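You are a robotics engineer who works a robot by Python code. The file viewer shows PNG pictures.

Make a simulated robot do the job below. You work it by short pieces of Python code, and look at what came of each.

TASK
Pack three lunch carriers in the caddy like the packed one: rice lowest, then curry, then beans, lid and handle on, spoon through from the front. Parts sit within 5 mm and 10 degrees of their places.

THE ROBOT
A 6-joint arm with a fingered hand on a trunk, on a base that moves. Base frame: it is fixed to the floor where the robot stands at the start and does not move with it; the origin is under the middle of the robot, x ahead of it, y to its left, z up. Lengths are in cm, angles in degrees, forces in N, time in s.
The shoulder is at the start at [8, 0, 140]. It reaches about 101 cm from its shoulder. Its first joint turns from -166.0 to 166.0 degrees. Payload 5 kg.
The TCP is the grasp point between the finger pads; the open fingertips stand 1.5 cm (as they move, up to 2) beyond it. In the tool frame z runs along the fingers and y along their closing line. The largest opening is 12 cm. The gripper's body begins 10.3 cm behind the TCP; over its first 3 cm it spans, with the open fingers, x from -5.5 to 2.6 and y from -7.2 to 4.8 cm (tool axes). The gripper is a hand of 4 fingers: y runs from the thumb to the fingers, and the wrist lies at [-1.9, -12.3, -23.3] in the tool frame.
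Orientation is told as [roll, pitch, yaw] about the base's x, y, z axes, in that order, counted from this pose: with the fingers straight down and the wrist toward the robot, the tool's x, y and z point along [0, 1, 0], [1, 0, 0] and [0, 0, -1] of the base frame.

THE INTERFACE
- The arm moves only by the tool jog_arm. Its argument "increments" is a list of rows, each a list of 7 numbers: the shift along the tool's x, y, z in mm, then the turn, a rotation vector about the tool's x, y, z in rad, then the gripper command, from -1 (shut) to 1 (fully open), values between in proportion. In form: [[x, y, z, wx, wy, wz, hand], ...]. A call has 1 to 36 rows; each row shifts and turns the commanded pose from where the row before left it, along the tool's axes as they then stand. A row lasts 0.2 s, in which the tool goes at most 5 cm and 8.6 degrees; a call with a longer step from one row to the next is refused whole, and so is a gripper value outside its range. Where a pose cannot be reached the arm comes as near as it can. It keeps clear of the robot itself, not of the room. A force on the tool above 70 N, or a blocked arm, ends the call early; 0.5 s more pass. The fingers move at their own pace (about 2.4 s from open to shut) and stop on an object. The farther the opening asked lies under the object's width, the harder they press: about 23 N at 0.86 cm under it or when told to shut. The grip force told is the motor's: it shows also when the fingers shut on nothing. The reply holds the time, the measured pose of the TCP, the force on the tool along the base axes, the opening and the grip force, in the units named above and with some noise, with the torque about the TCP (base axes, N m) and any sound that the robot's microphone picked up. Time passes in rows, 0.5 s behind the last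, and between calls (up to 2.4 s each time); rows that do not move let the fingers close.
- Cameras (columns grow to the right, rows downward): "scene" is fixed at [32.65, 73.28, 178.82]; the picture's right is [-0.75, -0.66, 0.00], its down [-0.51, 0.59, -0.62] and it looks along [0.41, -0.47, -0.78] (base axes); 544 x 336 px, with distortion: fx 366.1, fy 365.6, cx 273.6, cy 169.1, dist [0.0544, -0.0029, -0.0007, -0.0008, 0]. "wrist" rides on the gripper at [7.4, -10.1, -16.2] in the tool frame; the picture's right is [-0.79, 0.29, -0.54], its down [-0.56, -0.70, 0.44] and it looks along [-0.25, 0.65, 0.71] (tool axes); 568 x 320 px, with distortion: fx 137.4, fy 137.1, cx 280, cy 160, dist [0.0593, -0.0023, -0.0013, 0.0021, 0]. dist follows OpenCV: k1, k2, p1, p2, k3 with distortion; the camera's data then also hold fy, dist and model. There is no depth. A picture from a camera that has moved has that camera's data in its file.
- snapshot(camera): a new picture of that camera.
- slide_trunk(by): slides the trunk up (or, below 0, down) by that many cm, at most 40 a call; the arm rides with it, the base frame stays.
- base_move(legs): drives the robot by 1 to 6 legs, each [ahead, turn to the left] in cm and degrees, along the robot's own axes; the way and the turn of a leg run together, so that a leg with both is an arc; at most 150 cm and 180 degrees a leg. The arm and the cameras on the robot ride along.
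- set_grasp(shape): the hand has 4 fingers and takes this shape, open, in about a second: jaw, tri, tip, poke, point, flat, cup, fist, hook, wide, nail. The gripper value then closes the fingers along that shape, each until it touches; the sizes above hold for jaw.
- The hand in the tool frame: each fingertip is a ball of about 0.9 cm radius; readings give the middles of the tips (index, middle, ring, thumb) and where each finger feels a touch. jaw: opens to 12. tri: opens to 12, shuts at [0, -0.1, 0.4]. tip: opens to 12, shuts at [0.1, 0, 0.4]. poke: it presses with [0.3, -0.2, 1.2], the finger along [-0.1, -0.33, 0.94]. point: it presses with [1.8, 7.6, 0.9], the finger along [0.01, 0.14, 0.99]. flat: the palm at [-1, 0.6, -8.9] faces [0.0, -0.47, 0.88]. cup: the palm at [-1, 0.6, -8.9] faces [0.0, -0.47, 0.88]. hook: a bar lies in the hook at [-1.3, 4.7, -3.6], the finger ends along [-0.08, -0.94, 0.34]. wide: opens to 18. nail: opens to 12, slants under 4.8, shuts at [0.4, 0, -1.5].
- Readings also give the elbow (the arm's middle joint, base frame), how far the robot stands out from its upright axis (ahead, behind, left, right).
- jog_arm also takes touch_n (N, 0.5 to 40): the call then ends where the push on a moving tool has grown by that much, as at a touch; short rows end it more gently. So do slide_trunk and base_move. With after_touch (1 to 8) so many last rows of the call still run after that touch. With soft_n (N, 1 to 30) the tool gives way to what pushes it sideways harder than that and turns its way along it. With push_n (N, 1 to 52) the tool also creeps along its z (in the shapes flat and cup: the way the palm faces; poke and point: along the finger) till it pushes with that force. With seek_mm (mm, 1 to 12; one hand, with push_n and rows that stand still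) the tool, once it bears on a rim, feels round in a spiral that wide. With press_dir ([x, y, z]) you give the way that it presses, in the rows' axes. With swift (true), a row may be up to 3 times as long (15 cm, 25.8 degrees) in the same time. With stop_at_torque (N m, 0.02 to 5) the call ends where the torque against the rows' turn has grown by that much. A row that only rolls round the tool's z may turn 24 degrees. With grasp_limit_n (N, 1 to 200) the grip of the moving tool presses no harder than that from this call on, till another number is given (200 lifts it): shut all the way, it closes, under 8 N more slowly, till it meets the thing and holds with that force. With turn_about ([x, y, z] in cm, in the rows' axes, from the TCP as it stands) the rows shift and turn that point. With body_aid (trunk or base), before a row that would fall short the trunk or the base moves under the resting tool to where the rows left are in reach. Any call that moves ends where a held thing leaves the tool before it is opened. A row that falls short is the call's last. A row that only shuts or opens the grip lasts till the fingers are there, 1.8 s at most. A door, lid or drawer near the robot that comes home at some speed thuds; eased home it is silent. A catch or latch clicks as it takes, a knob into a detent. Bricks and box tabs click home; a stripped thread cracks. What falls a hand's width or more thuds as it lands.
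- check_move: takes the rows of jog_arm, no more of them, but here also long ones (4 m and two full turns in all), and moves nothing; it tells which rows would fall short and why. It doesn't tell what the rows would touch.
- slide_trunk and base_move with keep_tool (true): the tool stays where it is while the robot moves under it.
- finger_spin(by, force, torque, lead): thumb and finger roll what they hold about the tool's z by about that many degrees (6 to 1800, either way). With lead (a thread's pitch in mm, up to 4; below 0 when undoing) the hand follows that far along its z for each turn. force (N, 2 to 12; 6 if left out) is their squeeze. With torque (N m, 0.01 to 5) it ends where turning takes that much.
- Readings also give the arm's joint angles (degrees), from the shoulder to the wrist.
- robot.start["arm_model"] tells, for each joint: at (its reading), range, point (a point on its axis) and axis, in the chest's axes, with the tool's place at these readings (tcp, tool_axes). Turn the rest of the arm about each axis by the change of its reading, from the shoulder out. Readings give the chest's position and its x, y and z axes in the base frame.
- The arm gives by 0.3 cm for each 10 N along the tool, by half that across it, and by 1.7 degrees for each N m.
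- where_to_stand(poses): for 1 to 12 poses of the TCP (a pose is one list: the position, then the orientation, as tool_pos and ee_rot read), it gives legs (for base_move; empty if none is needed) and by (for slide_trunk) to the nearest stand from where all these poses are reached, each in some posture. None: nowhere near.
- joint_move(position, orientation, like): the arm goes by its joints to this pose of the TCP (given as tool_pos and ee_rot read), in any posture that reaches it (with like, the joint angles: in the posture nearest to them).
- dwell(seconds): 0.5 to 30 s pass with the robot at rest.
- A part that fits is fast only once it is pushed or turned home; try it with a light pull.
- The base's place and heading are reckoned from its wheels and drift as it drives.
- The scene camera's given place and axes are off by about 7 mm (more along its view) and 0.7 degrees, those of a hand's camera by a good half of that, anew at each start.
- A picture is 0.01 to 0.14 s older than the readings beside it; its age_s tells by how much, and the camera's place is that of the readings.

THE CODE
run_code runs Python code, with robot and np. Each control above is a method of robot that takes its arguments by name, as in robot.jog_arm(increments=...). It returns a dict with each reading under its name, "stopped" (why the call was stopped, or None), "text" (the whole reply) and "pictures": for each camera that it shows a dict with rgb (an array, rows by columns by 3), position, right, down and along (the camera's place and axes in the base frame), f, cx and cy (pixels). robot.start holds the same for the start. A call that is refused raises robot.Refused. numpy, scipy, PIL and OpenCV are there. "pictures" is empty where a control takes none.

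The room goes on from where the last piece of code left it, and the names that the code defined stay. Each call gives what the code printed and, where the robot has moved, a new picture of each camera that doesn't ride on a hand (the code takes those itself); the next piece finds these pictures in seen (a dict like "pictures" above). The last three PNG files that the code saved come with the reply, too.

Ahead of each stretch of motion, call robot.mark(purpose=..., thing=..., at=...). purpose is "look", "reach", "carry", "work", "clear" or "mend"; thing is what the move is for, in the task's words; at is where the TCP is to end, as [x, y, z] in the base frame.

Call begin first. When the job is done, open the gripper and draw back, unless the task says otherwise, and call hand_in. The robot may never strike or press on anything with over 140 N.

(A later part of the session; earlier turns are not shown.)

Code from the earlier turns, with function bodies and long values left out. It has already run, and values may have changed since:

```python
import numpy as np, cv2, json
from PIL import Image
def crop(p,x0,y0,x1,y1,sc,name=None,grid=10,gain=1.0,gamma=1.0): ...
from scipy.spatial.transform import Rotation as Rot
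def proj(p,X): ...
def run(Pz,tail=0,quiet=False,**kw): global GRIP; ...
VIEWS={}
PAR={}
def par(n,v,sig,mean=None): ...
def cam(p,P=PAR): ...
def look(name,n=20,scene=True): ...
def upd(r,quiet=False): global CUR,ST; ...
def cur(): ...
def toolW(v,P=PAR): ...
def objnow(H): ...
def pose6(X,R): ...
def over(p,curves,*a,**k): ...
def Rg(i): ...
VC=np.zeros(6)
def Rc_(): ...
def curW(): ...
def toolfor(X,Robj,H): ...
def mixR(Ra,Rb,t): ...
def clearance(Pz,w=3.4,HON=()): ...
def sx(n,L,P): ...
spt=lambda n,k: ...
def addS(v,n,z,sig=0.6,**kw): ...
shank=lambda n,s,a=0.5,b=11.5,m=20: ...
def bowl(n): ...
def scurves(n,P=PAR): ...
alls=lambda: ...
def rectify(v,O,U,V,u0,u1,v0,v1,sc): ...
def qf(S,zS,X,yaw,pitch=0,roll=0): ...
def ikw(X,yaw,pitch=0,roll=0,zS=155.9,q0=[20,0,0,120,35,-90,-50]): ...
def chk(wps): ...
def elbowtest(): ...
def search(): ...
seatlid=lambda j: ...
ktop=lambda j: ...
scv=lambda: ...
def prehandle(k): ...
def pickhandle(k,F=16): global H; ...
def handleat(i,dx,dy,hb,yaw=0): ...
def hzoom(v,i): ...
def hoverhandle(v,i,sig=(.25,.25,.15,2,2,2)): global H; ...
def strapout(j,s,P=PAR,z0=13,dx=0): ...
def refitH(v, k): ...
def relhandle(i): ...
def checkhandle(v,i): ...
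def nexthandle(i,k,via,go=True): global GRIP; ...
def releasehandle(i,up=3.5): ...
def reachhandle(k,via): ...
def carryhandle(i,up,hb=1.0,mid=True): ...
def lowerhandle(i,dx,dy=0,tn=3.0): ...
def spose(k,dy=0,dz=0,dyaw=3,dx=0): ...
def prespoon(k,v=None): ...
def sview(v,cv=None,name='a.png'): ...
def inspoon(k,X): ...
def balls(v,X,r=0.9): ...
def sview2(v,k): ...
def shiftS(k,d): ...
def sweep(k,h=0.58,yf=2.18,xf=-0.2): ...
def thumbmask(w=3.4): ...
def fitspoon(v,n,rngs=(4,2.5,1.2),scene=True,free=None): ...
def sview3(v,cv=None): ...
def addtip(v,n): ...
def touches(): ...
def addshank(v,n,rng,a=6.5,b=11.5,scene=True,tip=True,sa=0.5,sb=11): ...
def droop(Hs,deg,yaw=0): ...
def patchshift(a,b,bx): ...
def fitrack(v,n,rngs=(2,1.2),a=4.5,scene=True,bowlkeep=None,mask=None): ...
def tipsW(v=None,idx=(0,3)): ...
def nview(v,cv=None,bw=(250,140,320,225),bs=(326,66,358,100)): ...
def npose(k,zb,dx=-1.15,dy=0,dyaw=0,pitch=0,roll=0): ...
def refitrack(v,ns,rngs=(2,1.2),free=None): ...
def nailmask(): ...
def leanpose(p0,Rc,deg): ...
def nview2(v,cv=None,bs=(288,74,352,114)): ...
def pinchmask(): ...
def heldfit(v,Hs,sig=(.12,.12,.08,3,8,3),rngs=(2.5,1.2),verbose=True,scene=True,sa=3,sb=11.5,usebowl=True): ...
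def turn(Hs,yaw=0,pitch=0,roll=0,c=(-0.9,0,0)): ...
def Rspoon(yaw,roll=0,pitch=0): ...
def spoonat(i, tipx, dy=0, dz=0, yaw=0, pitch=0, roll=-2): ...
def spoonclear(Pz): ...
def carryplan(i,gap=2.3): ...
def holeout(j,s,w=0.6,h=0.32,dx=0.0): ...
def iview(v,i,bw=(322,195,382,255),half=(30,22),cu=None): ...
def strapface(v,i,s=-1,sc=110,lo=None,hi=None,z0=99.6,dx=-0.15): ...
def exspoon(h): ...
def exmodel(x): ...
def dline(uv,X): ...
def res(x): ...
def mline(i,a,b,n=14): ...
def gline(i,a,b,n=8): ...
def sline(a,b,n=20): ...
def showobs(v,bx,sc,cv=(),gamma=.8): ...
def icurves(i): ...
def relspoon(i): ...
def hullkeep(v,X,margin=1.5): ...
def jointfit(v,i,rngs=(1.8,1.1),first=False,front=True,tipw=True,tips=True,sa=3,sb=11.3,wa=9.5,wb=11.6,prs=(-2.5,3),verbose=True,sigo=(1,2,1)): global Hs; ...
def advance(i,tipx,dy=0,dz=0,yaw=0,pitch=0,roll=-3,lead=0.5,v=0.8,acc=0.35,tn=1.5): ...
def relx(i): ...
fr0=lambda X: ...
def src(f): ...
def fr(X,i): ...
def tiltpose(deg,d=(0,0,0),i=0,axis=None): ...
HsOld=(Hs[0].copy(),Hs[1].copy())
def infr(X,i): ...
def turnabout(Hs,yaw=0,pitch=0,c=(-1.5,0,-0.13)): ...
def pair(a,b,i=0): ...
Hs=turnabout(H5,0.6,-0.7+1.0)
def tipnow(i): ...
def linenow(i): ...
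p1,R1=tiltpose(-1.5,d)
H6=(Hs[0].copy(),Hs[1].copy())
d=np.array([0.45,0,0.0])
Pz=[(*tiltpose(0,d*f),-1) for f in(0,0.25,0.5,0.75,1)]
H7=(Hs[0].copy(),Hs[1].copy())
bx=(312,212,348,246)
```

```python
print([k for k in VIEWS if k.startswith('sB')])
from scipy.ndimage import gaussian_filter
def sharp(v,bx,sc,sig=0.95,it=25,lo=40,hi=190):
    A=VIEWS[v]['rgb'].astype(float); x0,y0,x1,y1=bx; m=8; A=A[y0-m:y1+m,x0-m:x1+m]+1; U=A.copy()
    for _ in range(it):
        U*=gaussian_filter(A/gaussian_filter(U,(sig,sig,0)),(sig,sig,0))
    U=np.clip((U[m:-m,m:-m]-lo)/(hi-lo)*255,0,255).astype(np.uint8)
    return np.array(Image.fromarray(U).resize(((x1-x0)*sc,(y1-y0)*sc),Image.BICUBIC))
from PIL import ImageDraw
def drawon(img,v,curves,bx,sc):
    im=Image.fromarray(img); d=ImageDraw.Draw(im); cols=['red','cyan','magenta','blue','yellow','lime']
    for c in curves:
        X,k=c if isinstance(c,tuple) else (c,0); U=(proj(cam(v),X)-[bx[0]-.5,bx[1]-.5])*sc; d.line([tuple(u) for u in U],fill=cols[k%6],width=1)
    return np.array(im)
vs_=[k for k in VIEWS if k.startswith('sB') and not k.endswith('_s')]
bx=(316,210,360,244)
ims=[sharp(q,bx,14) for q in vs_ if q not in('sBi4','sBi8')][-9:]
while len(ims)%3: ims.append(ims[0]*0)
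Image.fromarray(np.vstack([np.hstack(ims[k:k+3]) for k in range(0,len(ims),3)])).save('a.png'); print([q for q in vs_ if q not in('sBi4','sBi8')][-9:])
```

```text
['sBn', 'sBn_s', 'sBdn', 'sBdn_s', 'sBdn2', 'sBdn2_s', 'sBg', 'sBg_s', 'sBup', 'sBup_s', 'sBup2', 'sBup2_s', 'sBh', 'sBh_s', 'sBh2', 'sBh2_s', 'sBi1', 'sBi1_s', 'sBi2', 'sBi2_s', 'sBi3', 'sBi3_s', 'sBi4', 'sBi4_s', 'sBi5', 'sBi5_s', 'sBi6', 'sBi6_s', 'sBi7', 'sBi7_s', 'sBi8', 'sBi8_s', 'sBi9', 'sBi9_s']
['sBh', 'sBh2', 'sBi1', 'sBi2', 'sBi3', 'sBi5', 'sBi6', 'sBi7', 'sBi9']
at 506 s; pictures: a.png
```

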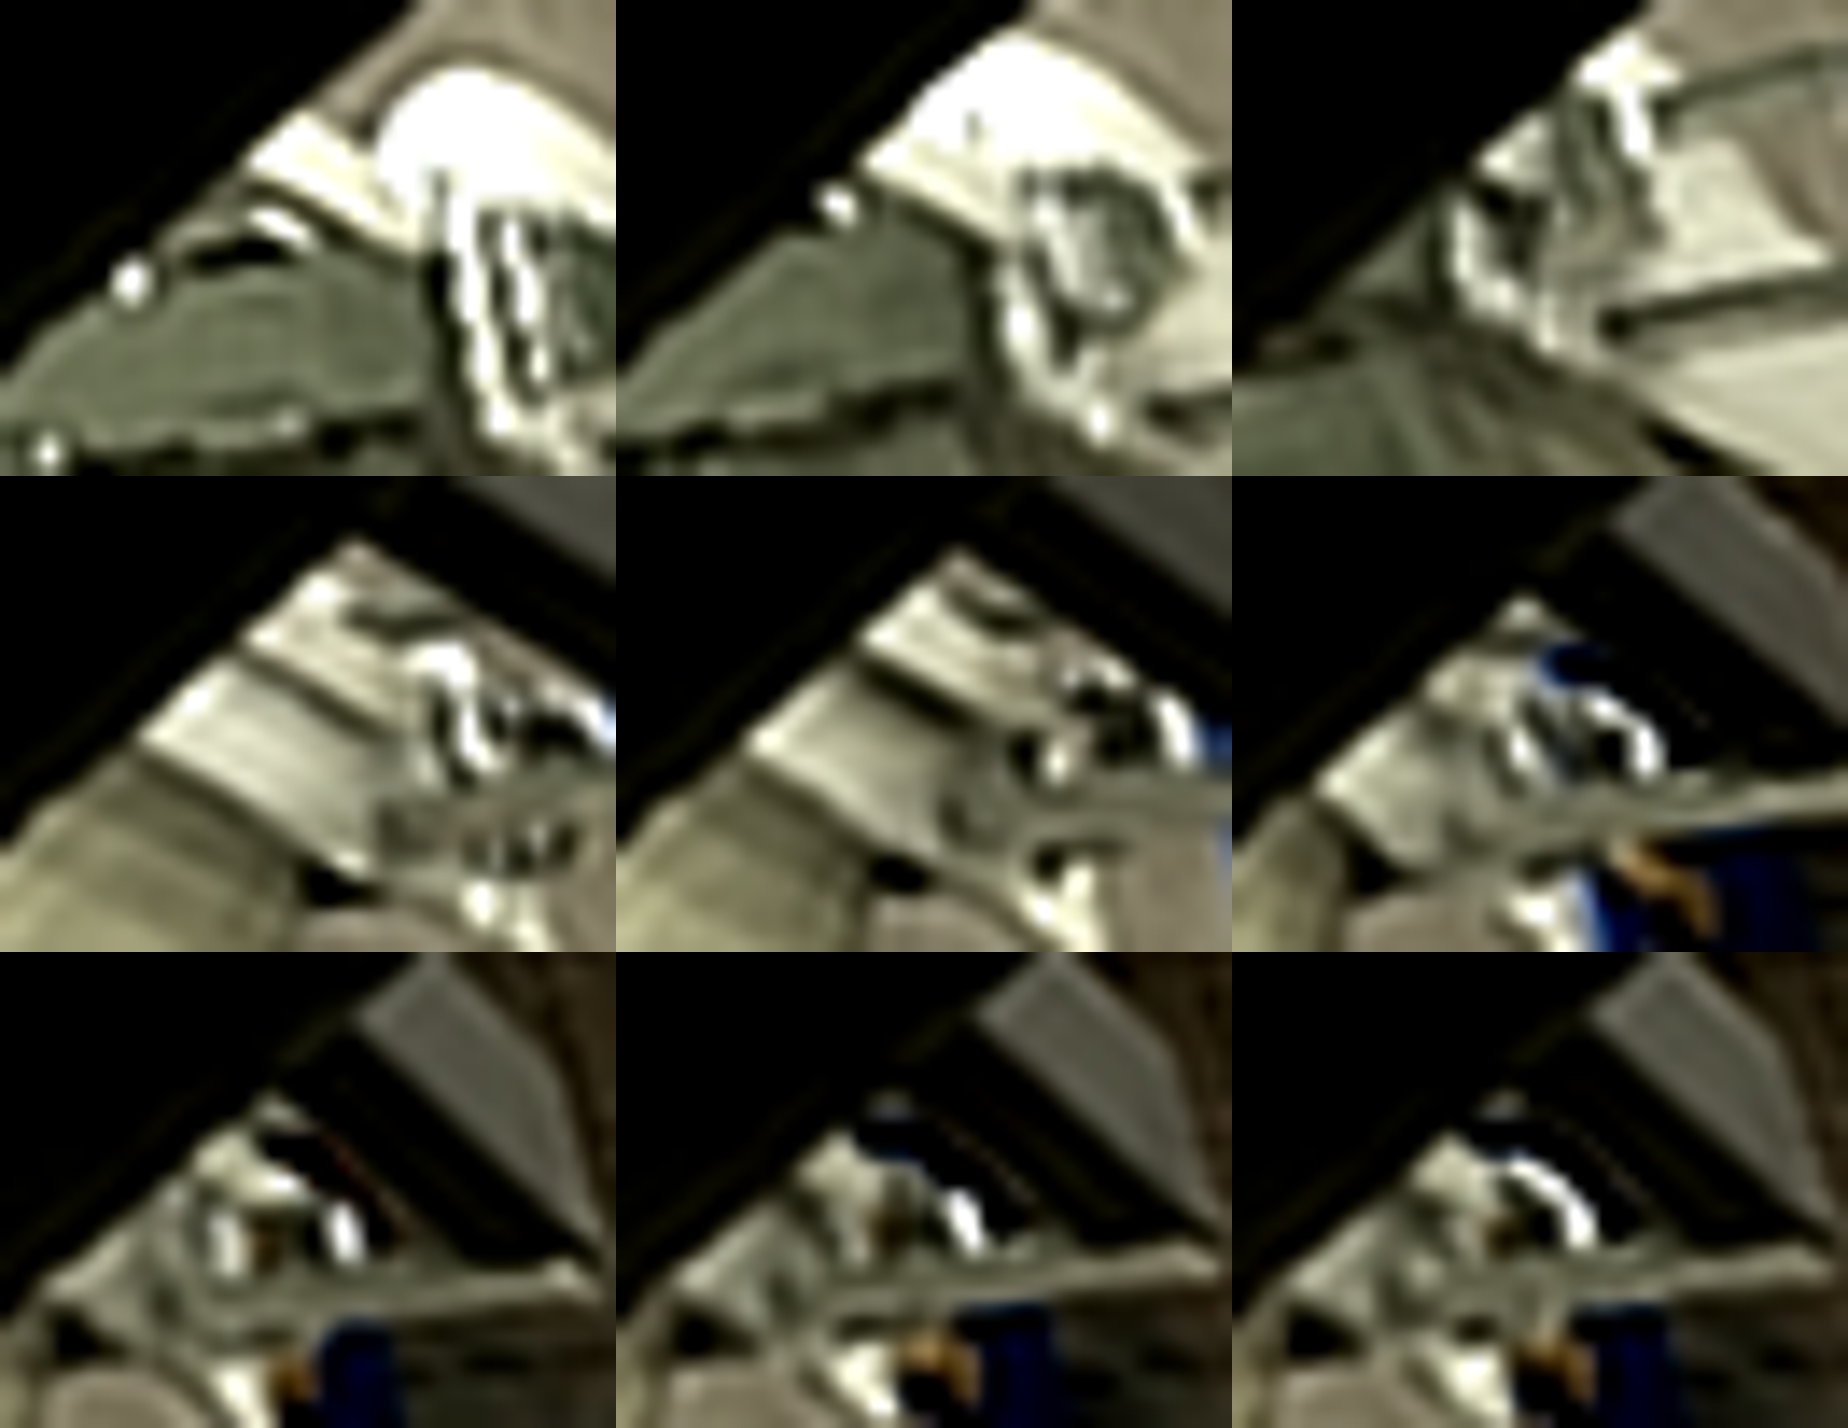

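```python
H9=(Hs[0].copy(),Hs[1].copy())
def hsfor(v,H): t,R=toolW(v); par('hs',pose6(t+R@H[0],R@H[1]),1)
def ov(v,H,bx=(322,212,350,238),sc=22,i=0):
    hsfor(v,H); im=sharp(v,bx,sc); return np.vstack([im,drawon(im,v,[scurves('hs')[0],(holeout(i,1),1),(strapout(i,1,z0=17,dx=-0.15),3)],bx,sc)])
Hs=turnabout(H9,1.3,-1.6)
jointfit('sBi9',0,rngs=(1.0,0.8),front=False,tipw=False,tips=False,sa=5.0,sb=10.5,wa=10.9,wb=11.7,prs=(2.6,3.6),sigo=(1,1,1))
Image.fromarray(np.hstack([ov('sBi3',HsOld),ov('sBi9',H9),ov('sBi9',Hs)])).save('a.png')
```

```text
('sBi9', 'pr') 9 med 0.04 rms 0.08 
('sBi9', 'lid0') 11 med 0.29 rms 0.42 
('sBi9', 'sr') 7 med 0.27 rms 0.26 
('sBi9', 'sb') 17 med 0.22 rms 0.32 
('sBi9_s', 'pl') 30 med 0.20 rms 0.29 
('sBi9_s', 'sl') 25 med 0.10 rms 0.15 
VC [-0.13 -0.02  0.08  0.04 -0.05  0.36] m0 [ 69.27  13.83 100.69   4.69   0.42   0.46] g0 [69.24 13.96  5.45] tip in tool [-13.41   0.66   1.59] neck [-0.09 -0.19 -0.66]
tip [  5.25   0.23 101.81] | near y 0.09 over plate 0.47 | far y 0.23 over plate 0.89 | yaw 0.71 roll -5.1 pitch -1.79 plate z 101.01 100.92
at 506 s; pictures: b.png, a.png
```

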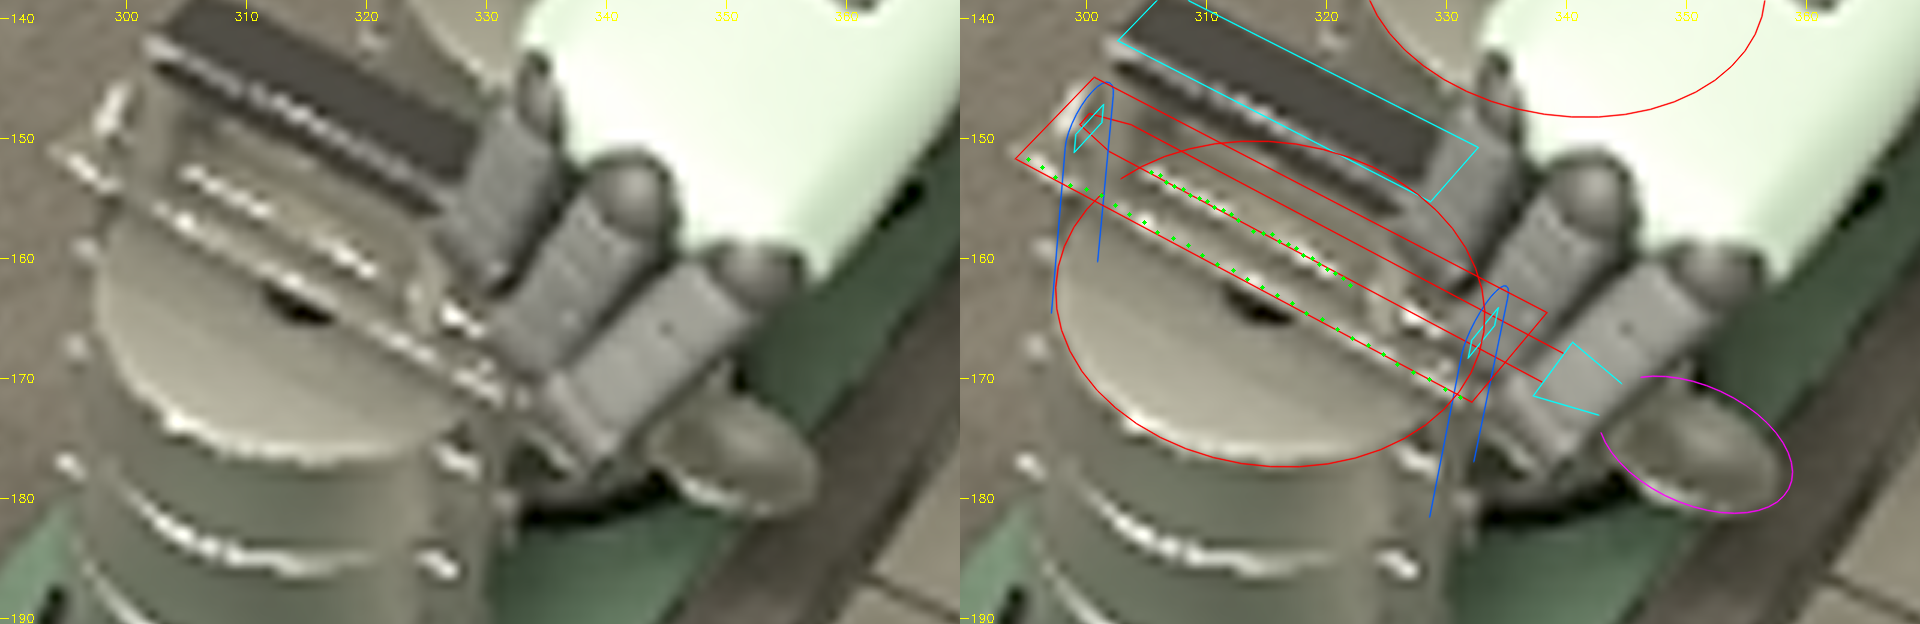

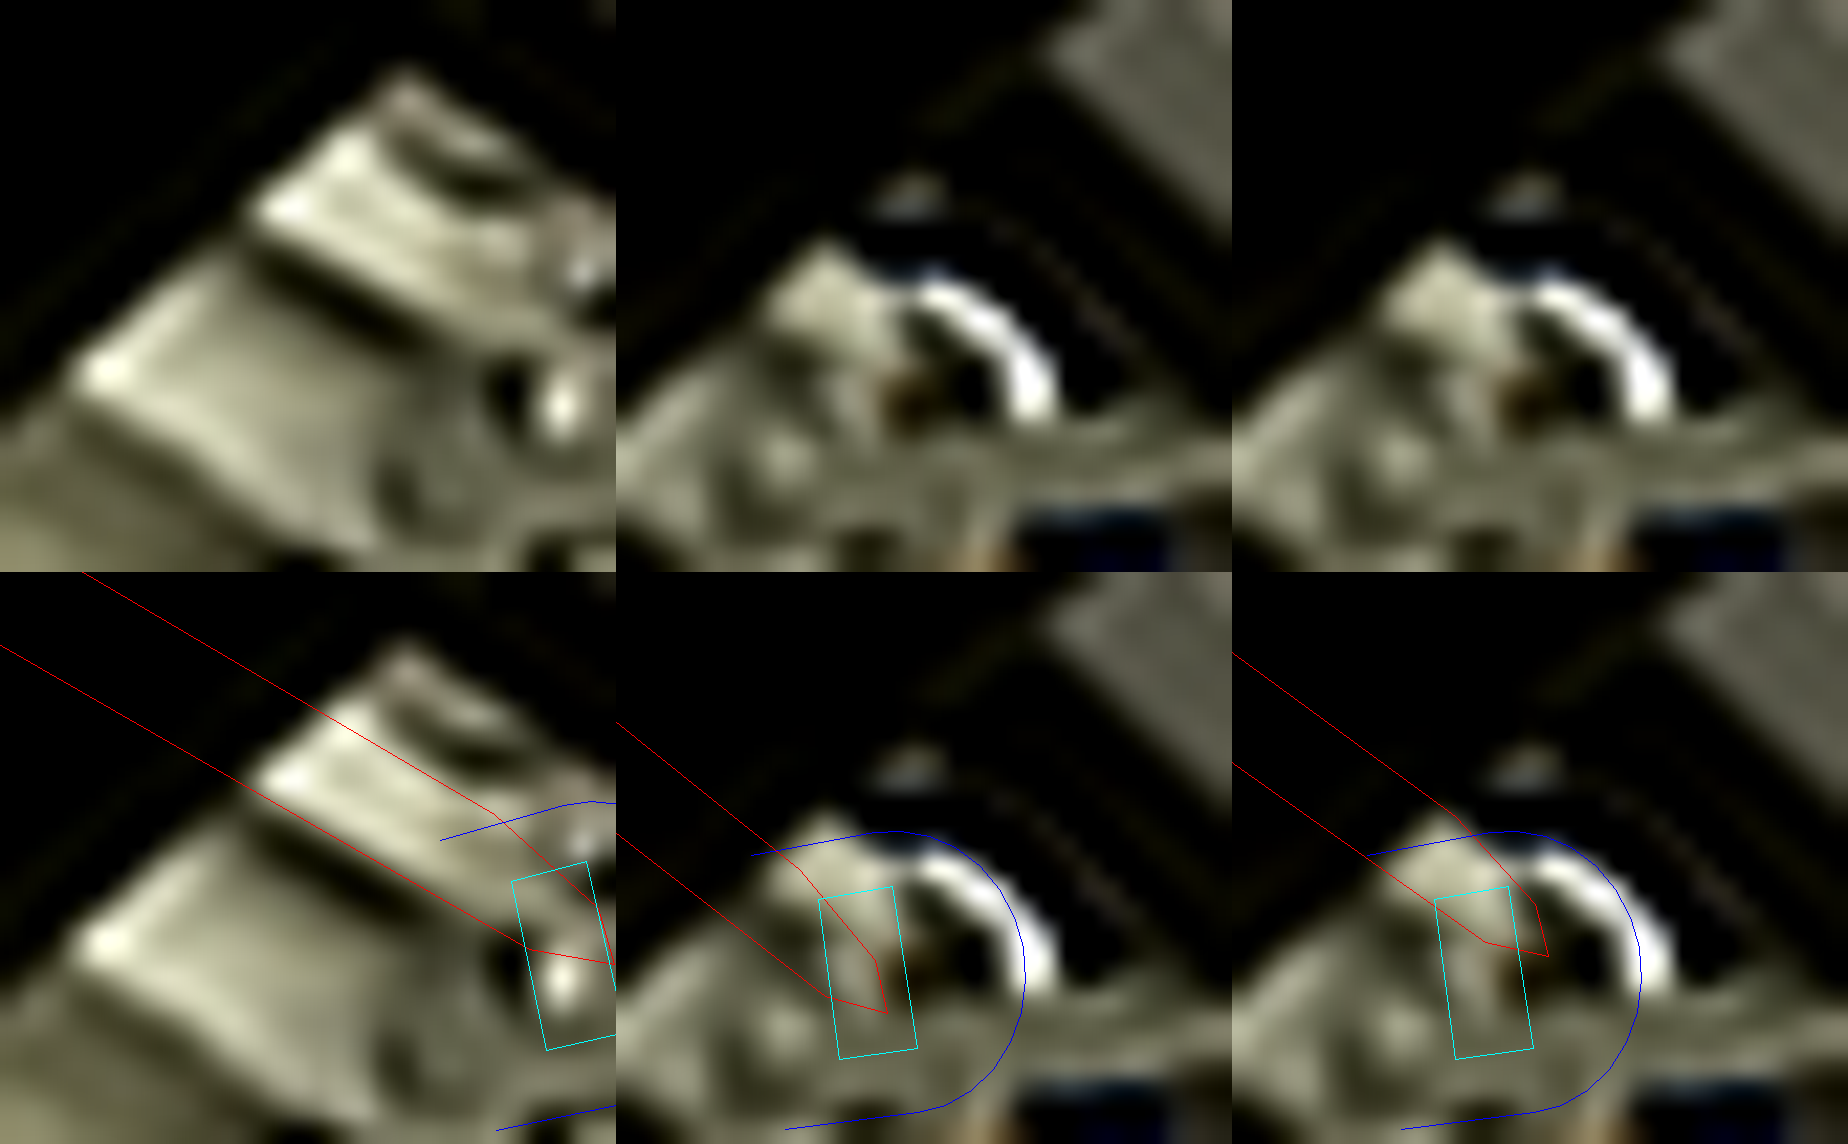

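```python
Hs=turnabout(Hs,-0.17,0.22)
L=linenow(0)
def aimpose(i,tip,front):
    # tool pose that puts the tip at frame point tip and the shank through (y,z)=front at the front strap; roll kept
    L=infr(np.array([objnow(Hs)[0]+objnow(Hs)[1]@q for q in([12.64,0,-0.13],[0,0,-0.13])]),i)
    a=(L[0]-L[1])/12.64; tip=np.array(tip,float); b=tip-np.r_[-5.39,front]; b/=np.linalg.norm(b)
    dR=Rg(i)@Rot.from_rotvec(np.cross(a,b)).as_matrix()@Rg(i).T; Rs=dR@objnow(Hs)[1]
    T=np.r_[PAR['g%d'%i][:2],0]+Rg(i)@tip
    return toolfor(T-Rs@[12.64,0,-0.13],Rs,Hs)
p0,Rc=cur(); pa,Ra=tiltpose(0,(-0.3,0,0)); pb,Rb=aimpose(0,(4.92,0.0,101.5),(0.0,101.5))
print(pb-p0,np.degrees(Rot.from_matrix(Rb@Rc.T).as_rotvec()))
robot.mark(purpose='mend',thing='spoon',at=[float(x) for x in pb])
Pz=[(p0,Rc,-1),(pa,Ra,-1),((pa+pb)/2,mixR(Ra,Rb,0.5),-1),(pb,Rb,-1)]
r=run(Pz,tail=3); linenow(0)
w=look('sBj1',n=30); PAR['v_sBj1'][:]=VC; Hp=(Hs[0].copy(),Hs[1].copy())
jointfit('sBj1',0,rngs=(1.0,0.8),front=False,tipw=False,tips=False,sa=5.0,sb=10.5,wa=10.9,wb=11.7,prs=(2.6,3.6),sigo=(0.7,0.7,0.7))
Image.fromarray(np.hstack([ov('sBi9',Hp),ov('sBj1',Hp),ov('sBj1',Hs)])).save('a.png')
print(np.degrees(Rot.from_matrix(Hp[1].T@Hs[1]).as_rotvec()))
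```

```text
tip [  5.25   0.18 101.76] front hole [ -5.39   0.08 101.47] rear hole [  5.39   0.18 101.77]
[-0.35 -0.09  0.11] [-0.13  1.58 -0.52]
t 507.3 pos [ 62.23  12.07 100.73] rot [-9.51 -9.3  91.4 ] F [-0.3, -0.2, -0.4] M [0.0, -0.05, 0.0] w 0.61 3.0 q [-26.3, 32.2, 0.0, 82.2, 11.2, -68.5, -26.8] chest [31.89, -61.97, 143.64]  
    {'mean force': [0.18, -0.14, 0.59], 'touch': [[0.65, 0.39, -0.58], None, None, [0.47, -1.06, -0.75]]}
tip [  4.96  -0.   101.38] front hole [ -5.39  -0.   101.43] rear hole [  5.39  -0.   101.38]
('sBj1', 'pr') 9 med 0.10 rms 0.09 
('sBj1', 'lid0') 7 med 0.21 rms 0.23 
('sBj1', 'sb') 18 med 0.22 rms 0.36 
('sBj1_s', 'pl') 29 med 0.15 rms 0.24 
('sBj1_s', 'sl') 26 med 0.14 rms 0.18 
VC [-0.07  0.07  0.11  0.03 -0.07  0.37] m0 [ 69.27  13.83 100.69   4.69   0.42   0.46] g0 [69.24 13.96  5.45] tip in tool [-13.39   0.63   1.69] neck [-0.08 -0.18 -0.65]
tip [  5.02   0.11 101.37] | near y 0.10 over plate 0.43 | far y 0.11 over plate 0.45 | yaw 0.07 roll -5.3 pitch 0.38 plate z 101.01 100.92
[-0.18  0.17  0.06]
at 507 s; pictures: scene, b.png, a.png
```

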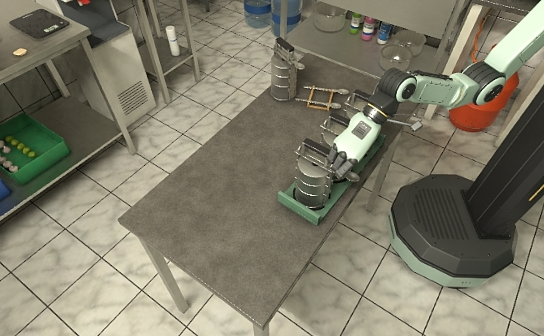

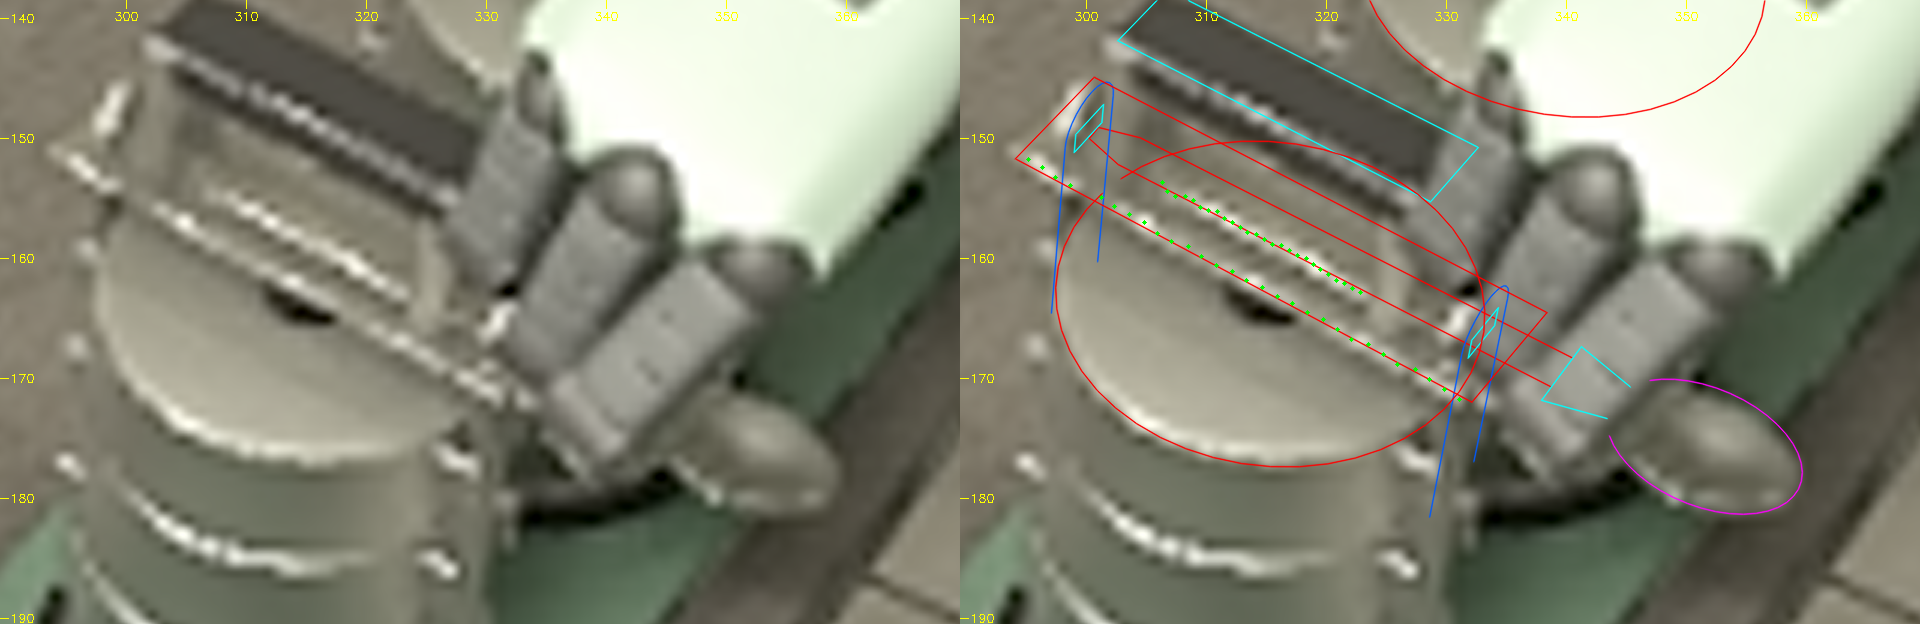

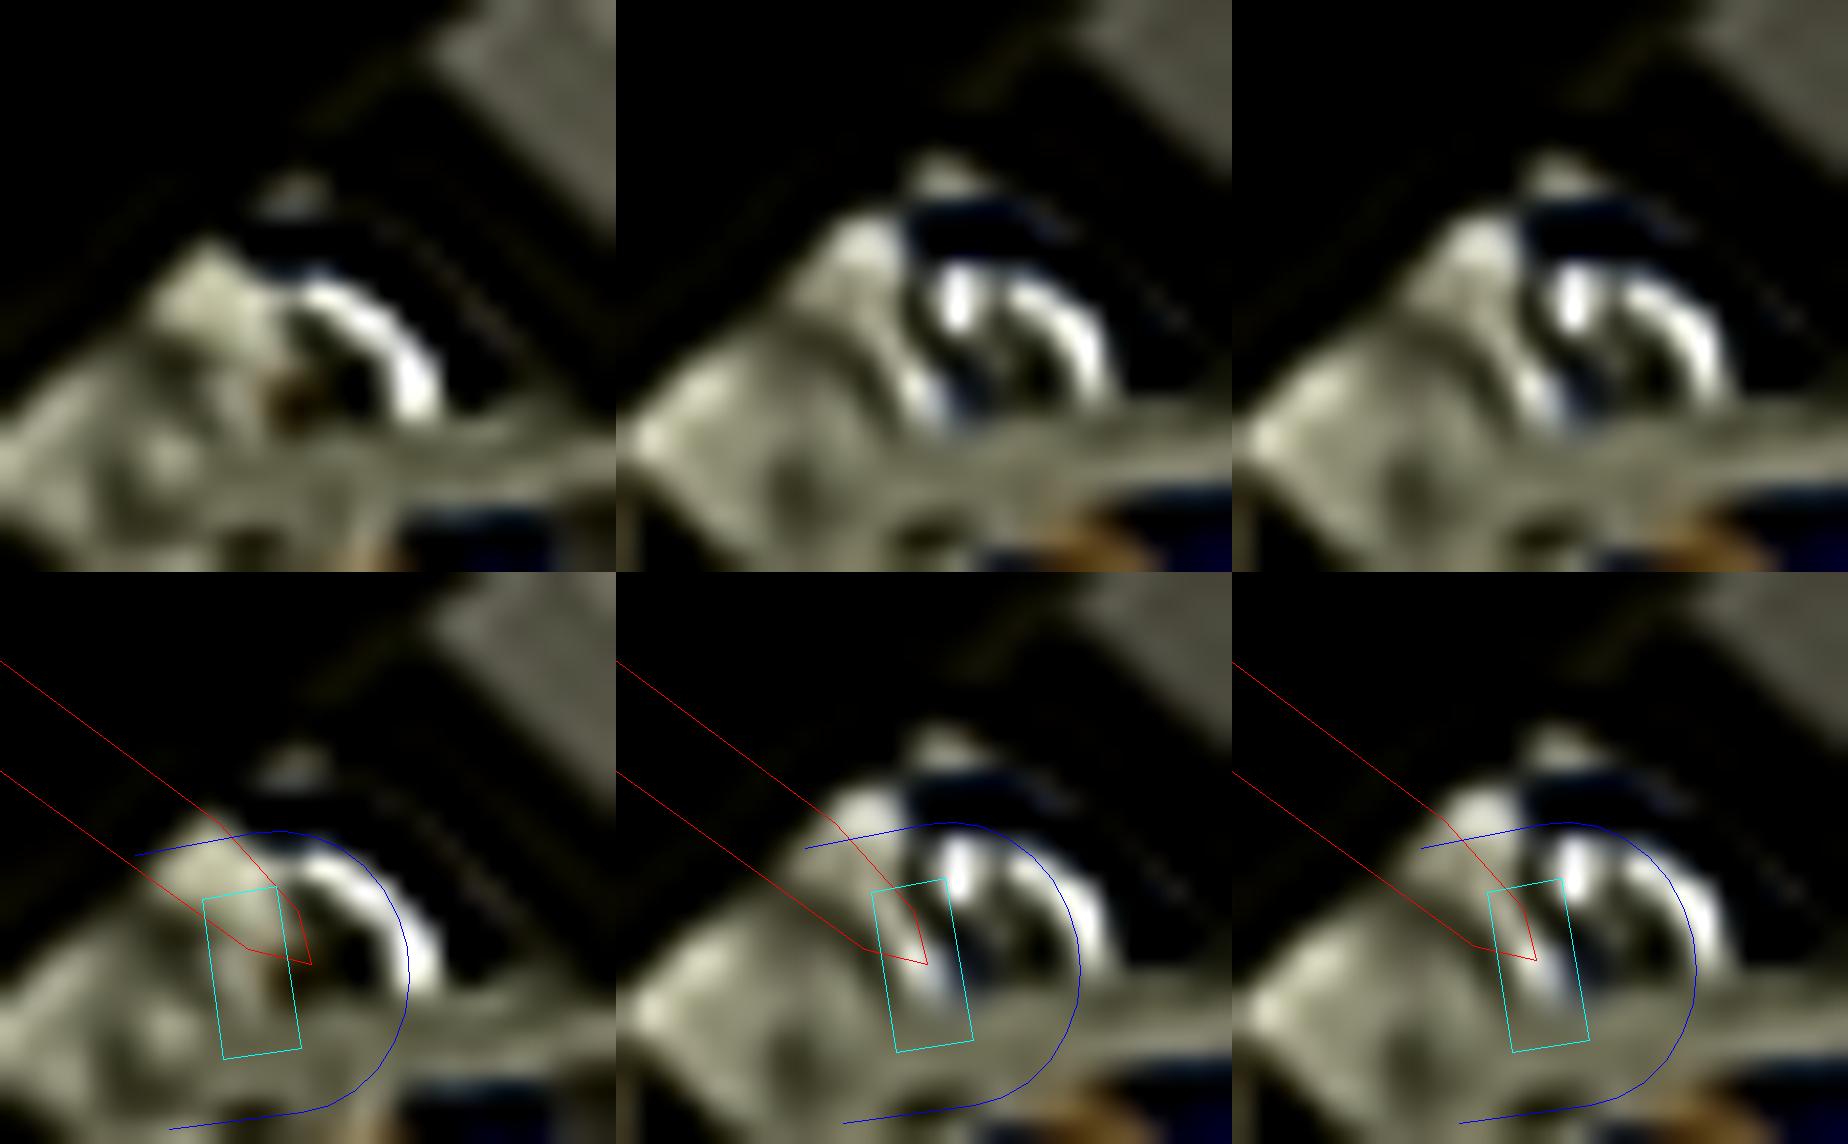

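```python
p0,Rc=cur(); pa,Ra=aimpose(0,(5.08,0.04,101.5),(0.05,101.47)); pb,Rb=aimpose(0,(5.62,0.04,101.5),(0.05,101.47))
print(pb-p0,np.degrees(Rot.from_matrix(Rb@Rc.T).as_rotvec()))
robot.mark(purpose='carry',thing='spoon',at=[float(x) for x in pb])
Pz=[(p0,Rc,-1),(pa,Ra,-1)]+[(pa+(pb-pa)*f,Rb,-1) for f in(.25,.5,.75,1)]
r=run(Pz,tail=3,touch_n=1.6); linenow(0)
w=look('sBj2',n=30); PAR['v_sBj2'][:]=VC; Hp=(Hs[0].copy(),Hs[1].copy())
jointfit('sBj2',0,rngs=(1.0,0.8),front=False,tipw=False,tips=False,sa=5.0,sb=10.5,wa=10.9,wb=11.7,prs=(2.6,3.6),sigo=(0.7,0.7,0.7))
Image.fromarray(np.hstack([ov('sBj1',Hp),ov('sBj2',Hp),ov('sBj2',Hs)])).save('a.png')
print(np.degrees(Rot.from_matrix(Hp[1].T@Hs[1]).as_rotvec()))
```

```text
[0.6  0.01 0.  ] [ 0.04 -0.53 -0.12]
t 508.8 pos [ 62.55  11.93 100.88] rot [-10.31  -9.24  91.48] F [0.0, 0.9, 0.2] M [-0.01, -0.03, -0.03] w 0.61 2.4 q [-26.2, 32.2, 0.0, 82.3, 10.7, -68.4, -27.3] chest [31.87, -61.97, 143.64] STOP stopped in row 5: the force on the tool changed by as much as was asked; the commanded pose now lies on the row's line, as far along as the tool got
    {'touch': [[0.72, 0.37, -0.62], None, None, [0.22, -0.84, -0.73]], 'stopped in row 5': "the force on the tool changed by as much as was asked; the commanded pose now lies on the row's line, as far along as the tool got"}
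tip [  5.32  -0.06 101.7 ] front hole [ -5.39  -0.06 101.63] rear hole [  5.39  -0.06 101.7 ]
('sBj2', 'pr') 9 med 0.21 rms 0.24 
('sBj2', 'lid0') 7 med 0.19 rms 0.35 
('sBj2', 'sr') 5 med 0.07 rms 0.16 
('sBj2', 'sb') 18 med 0.35 rms 0.38 
('sBj2_s', 'pl') 28 med 0.23 rms 0.32 
('sBj2_s', 'sl') 26 med 0.14 rms 0.17 
VC [-0.05  0.12  0.03  0.03 -0.05  0.38] m0 [ 69.27  13.83 100.69   4.69   0.42   0.46] g0 [69.24 13.96  5.45] tip in tool [-13.33   0.78   1.92] neck [-0.07 -0.19 -0.62]
tip [  5.33   0.18 101.41] | near y 0.02 over plate 0.47 | far y 0.19 over plate 0.49 | yaw 0.87 roll -5.6 pitch 0.37 plate z 101.01 100.92
[-0.22  0.68  0.91]
at 509 s; pictures: scene, b.png, a.png
```

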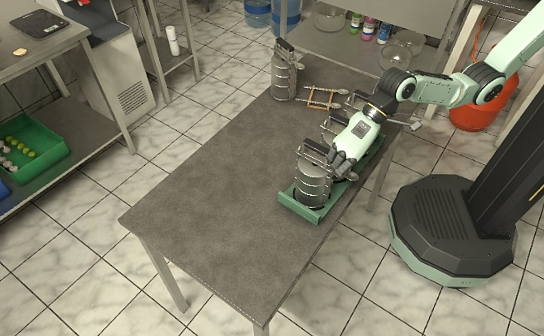

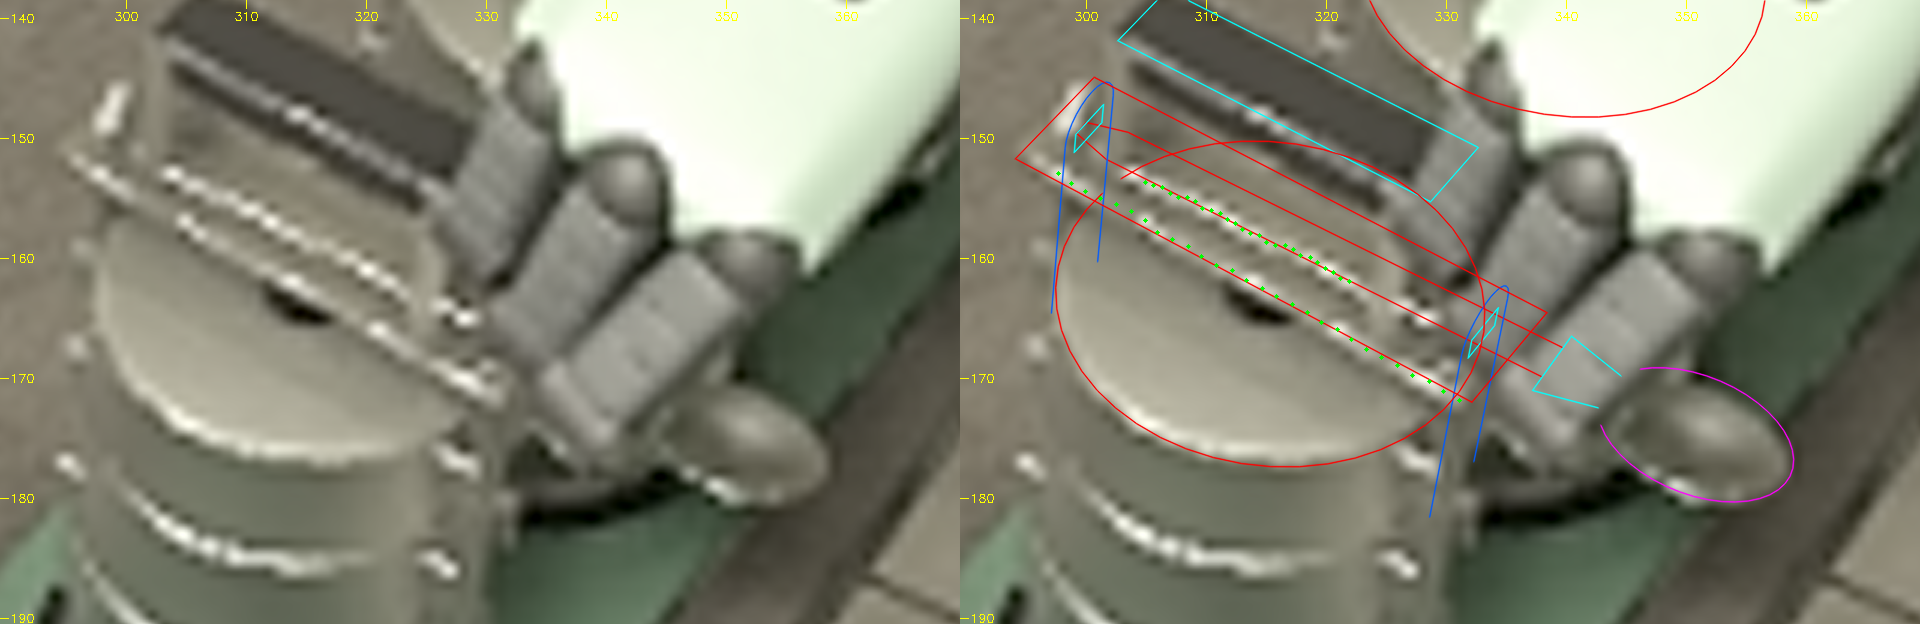

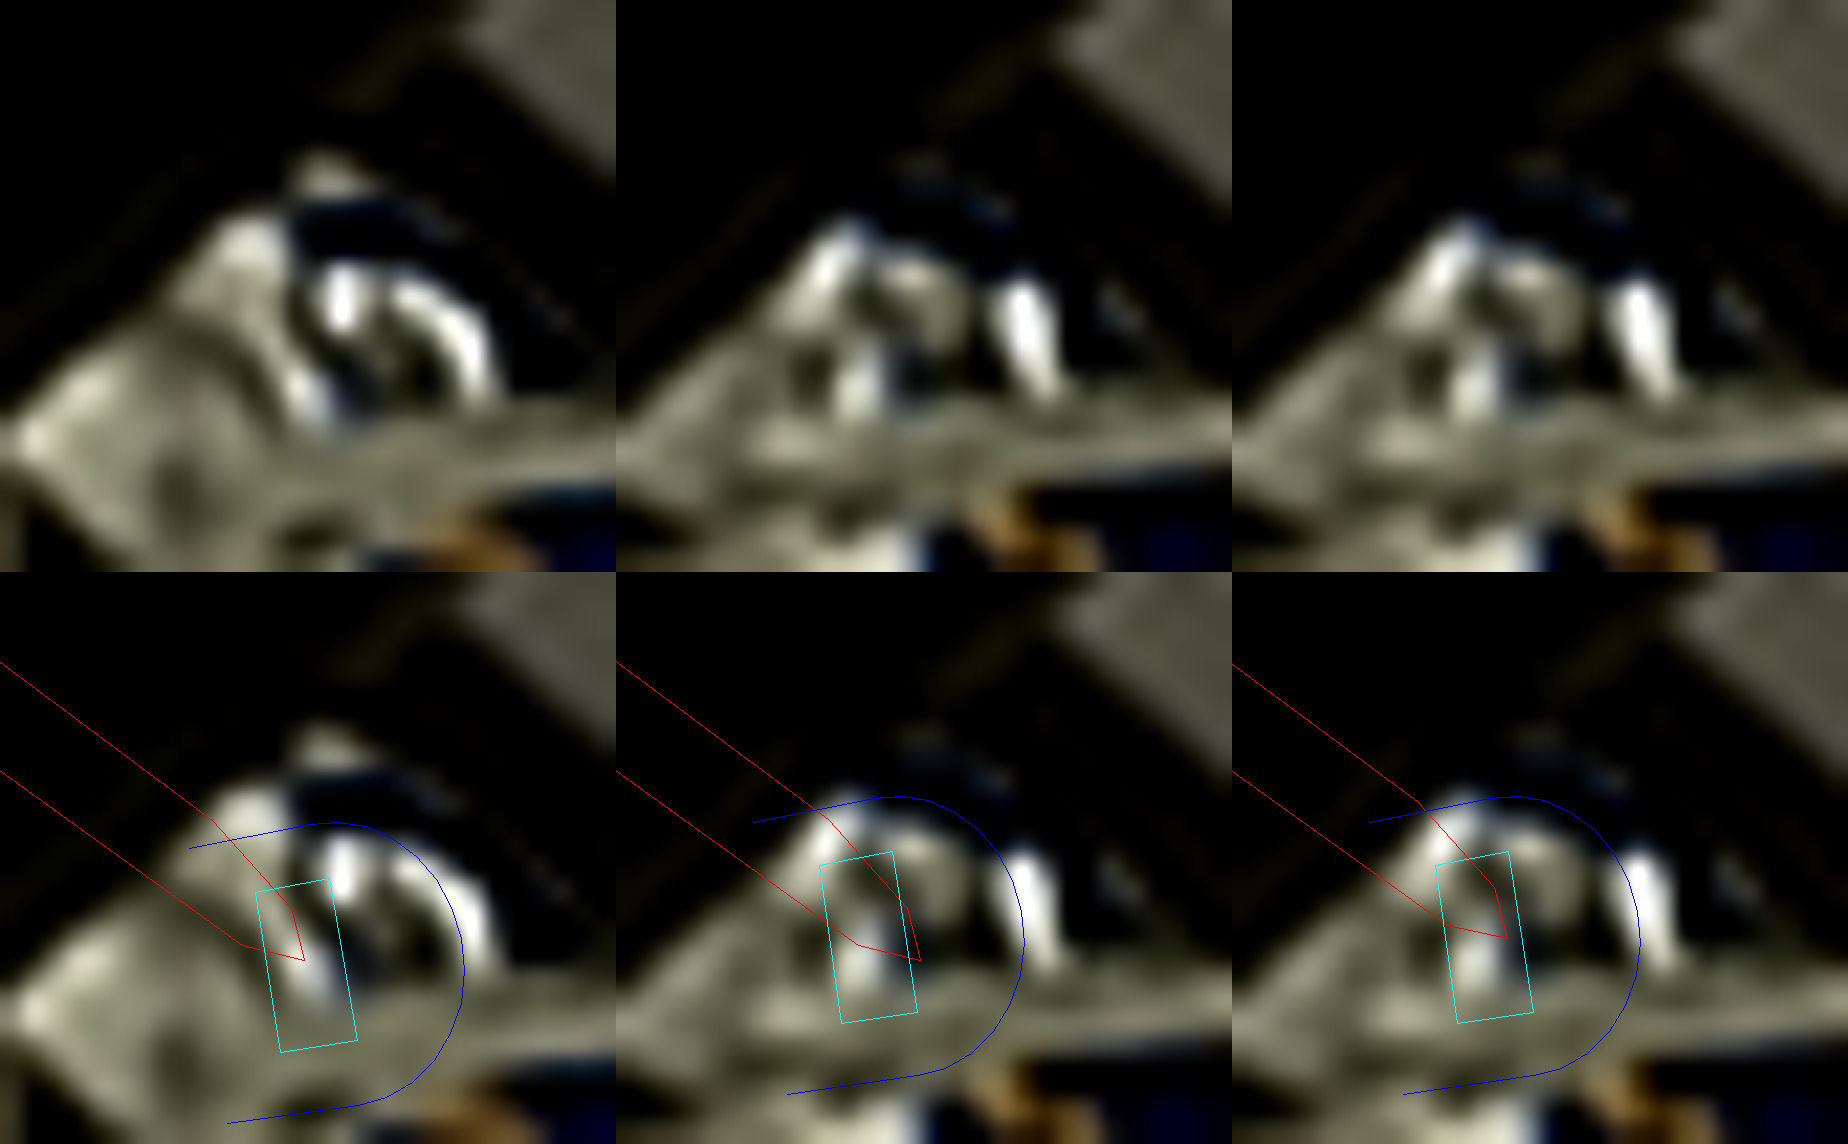

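```python
linenow(0)
p0,Rc=cur(); pa,Ra=tiltpose(0,(-0.3,0,0)); pb,Rb=aimpose(0,(4.85,-0.13,101.52),(-0.1,101.46))
print(pb-p0,np.degrees(Rot.from_matrix(Rb@Rc.T).as_rotvec()))
robot.mark(purpose='mend',thing='spoon',at=[float(x) for x in pb])
pc,_=aimpose(0,(5.05,-0.13,101.52),(-0.1,101.46))
Pz=[(p0,Rc,-1),(pa,Ra,-1),((pa+pb)/2,mixR(Ra,Rb,0.5),-1),(pb,Rb,-1),(pc,Rb,-1)]
r=run(Pz,tail=3); linenow(0)
w=look('sBj3',n=40); PAR['v_sBj3'][:]=VC; Hp=(Hs[0].copy(),Hs[1].copy())
jointfit('sBj3',0,rngs=(1.0,0.8),front=False,tipw=False,tips=False,sa=5.0,sb=10.5,wa=10.7,wb=11.5,prs=(2.6,3.6),sigo=(0.7,0.7,0.7))
Image.fromarray(np.hstack([ov('sBj2',Hp),ov('sBj3',Hp),ov('sBj3',Hs)])).save('a.png')
print(np.degrees(Rot.from_matrix(Hp[1].T@Hs[1]).as_rotvec()))
```

```text
tip [  5.33   0.18 101.41] front hole [ -5.39   0.02 101.48] rear hole [  5.39   0.19 101.41]
[-0.46 -0.11 -0.06] [ 0.06 -0.7  -1.04]
t 510.2 pos [ 62.32  11.83 100.75] rot [-10.76  -9.55  90.72] F [-0.6, -0.2, -1.4] M [-0.04, -0.02, -0.01] w 0.6 3.0 q [-26.7, 31.5, 0.0, 83.2, 9.6, -67.9, -26.1] chest [31.88, -61.98, 143.64]  
    {'mean force': [-0.19, -0.19, 0.2], 'touch': [[0.7, 0.42, -0.6], None, None, [0.52, -0.97, -0.76]]}
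tip [  5.09  -0.09 101.4 ] front hole [ -5.39  -0.09 101.38] rear hole [  5.39  -0.09 101.4 ]
('sBj3', 'pr') 7 med 0.03 rms 0.11 
('sBj3', 'lid0') 7 med 0.12 rms 0.21 
('sBj3', 'sb') 17 med 0.31 rms 0.41 
('sBj3_s', 'pl') 28 med 0.25 rms 0.29 
('sBj3_s', 'sl') 23 med 0.15 rms 0.19 
VC [-0.01  0.08  0.05  0.03 -0.05  0.36] m0 [ 69.27  13.83 100.69   4.69   0.42   0.46] g0 [69.24 13.96  5.45] tip in tool [-13.31   0.74   1.92] neck [-0.05 -0.18 -0.63]
tip [  5.1   -0.18 101.4 ] | near y -0.14 over plate 0.38 | far y -0.18 over plate 0.48 | yaw -0.20 roll -5.5 pitch -0.03 plate z 101.01 100.92
[-0.14  0.09 -0.23]
at 510 s; pictures: scene, b.png, a.png
```

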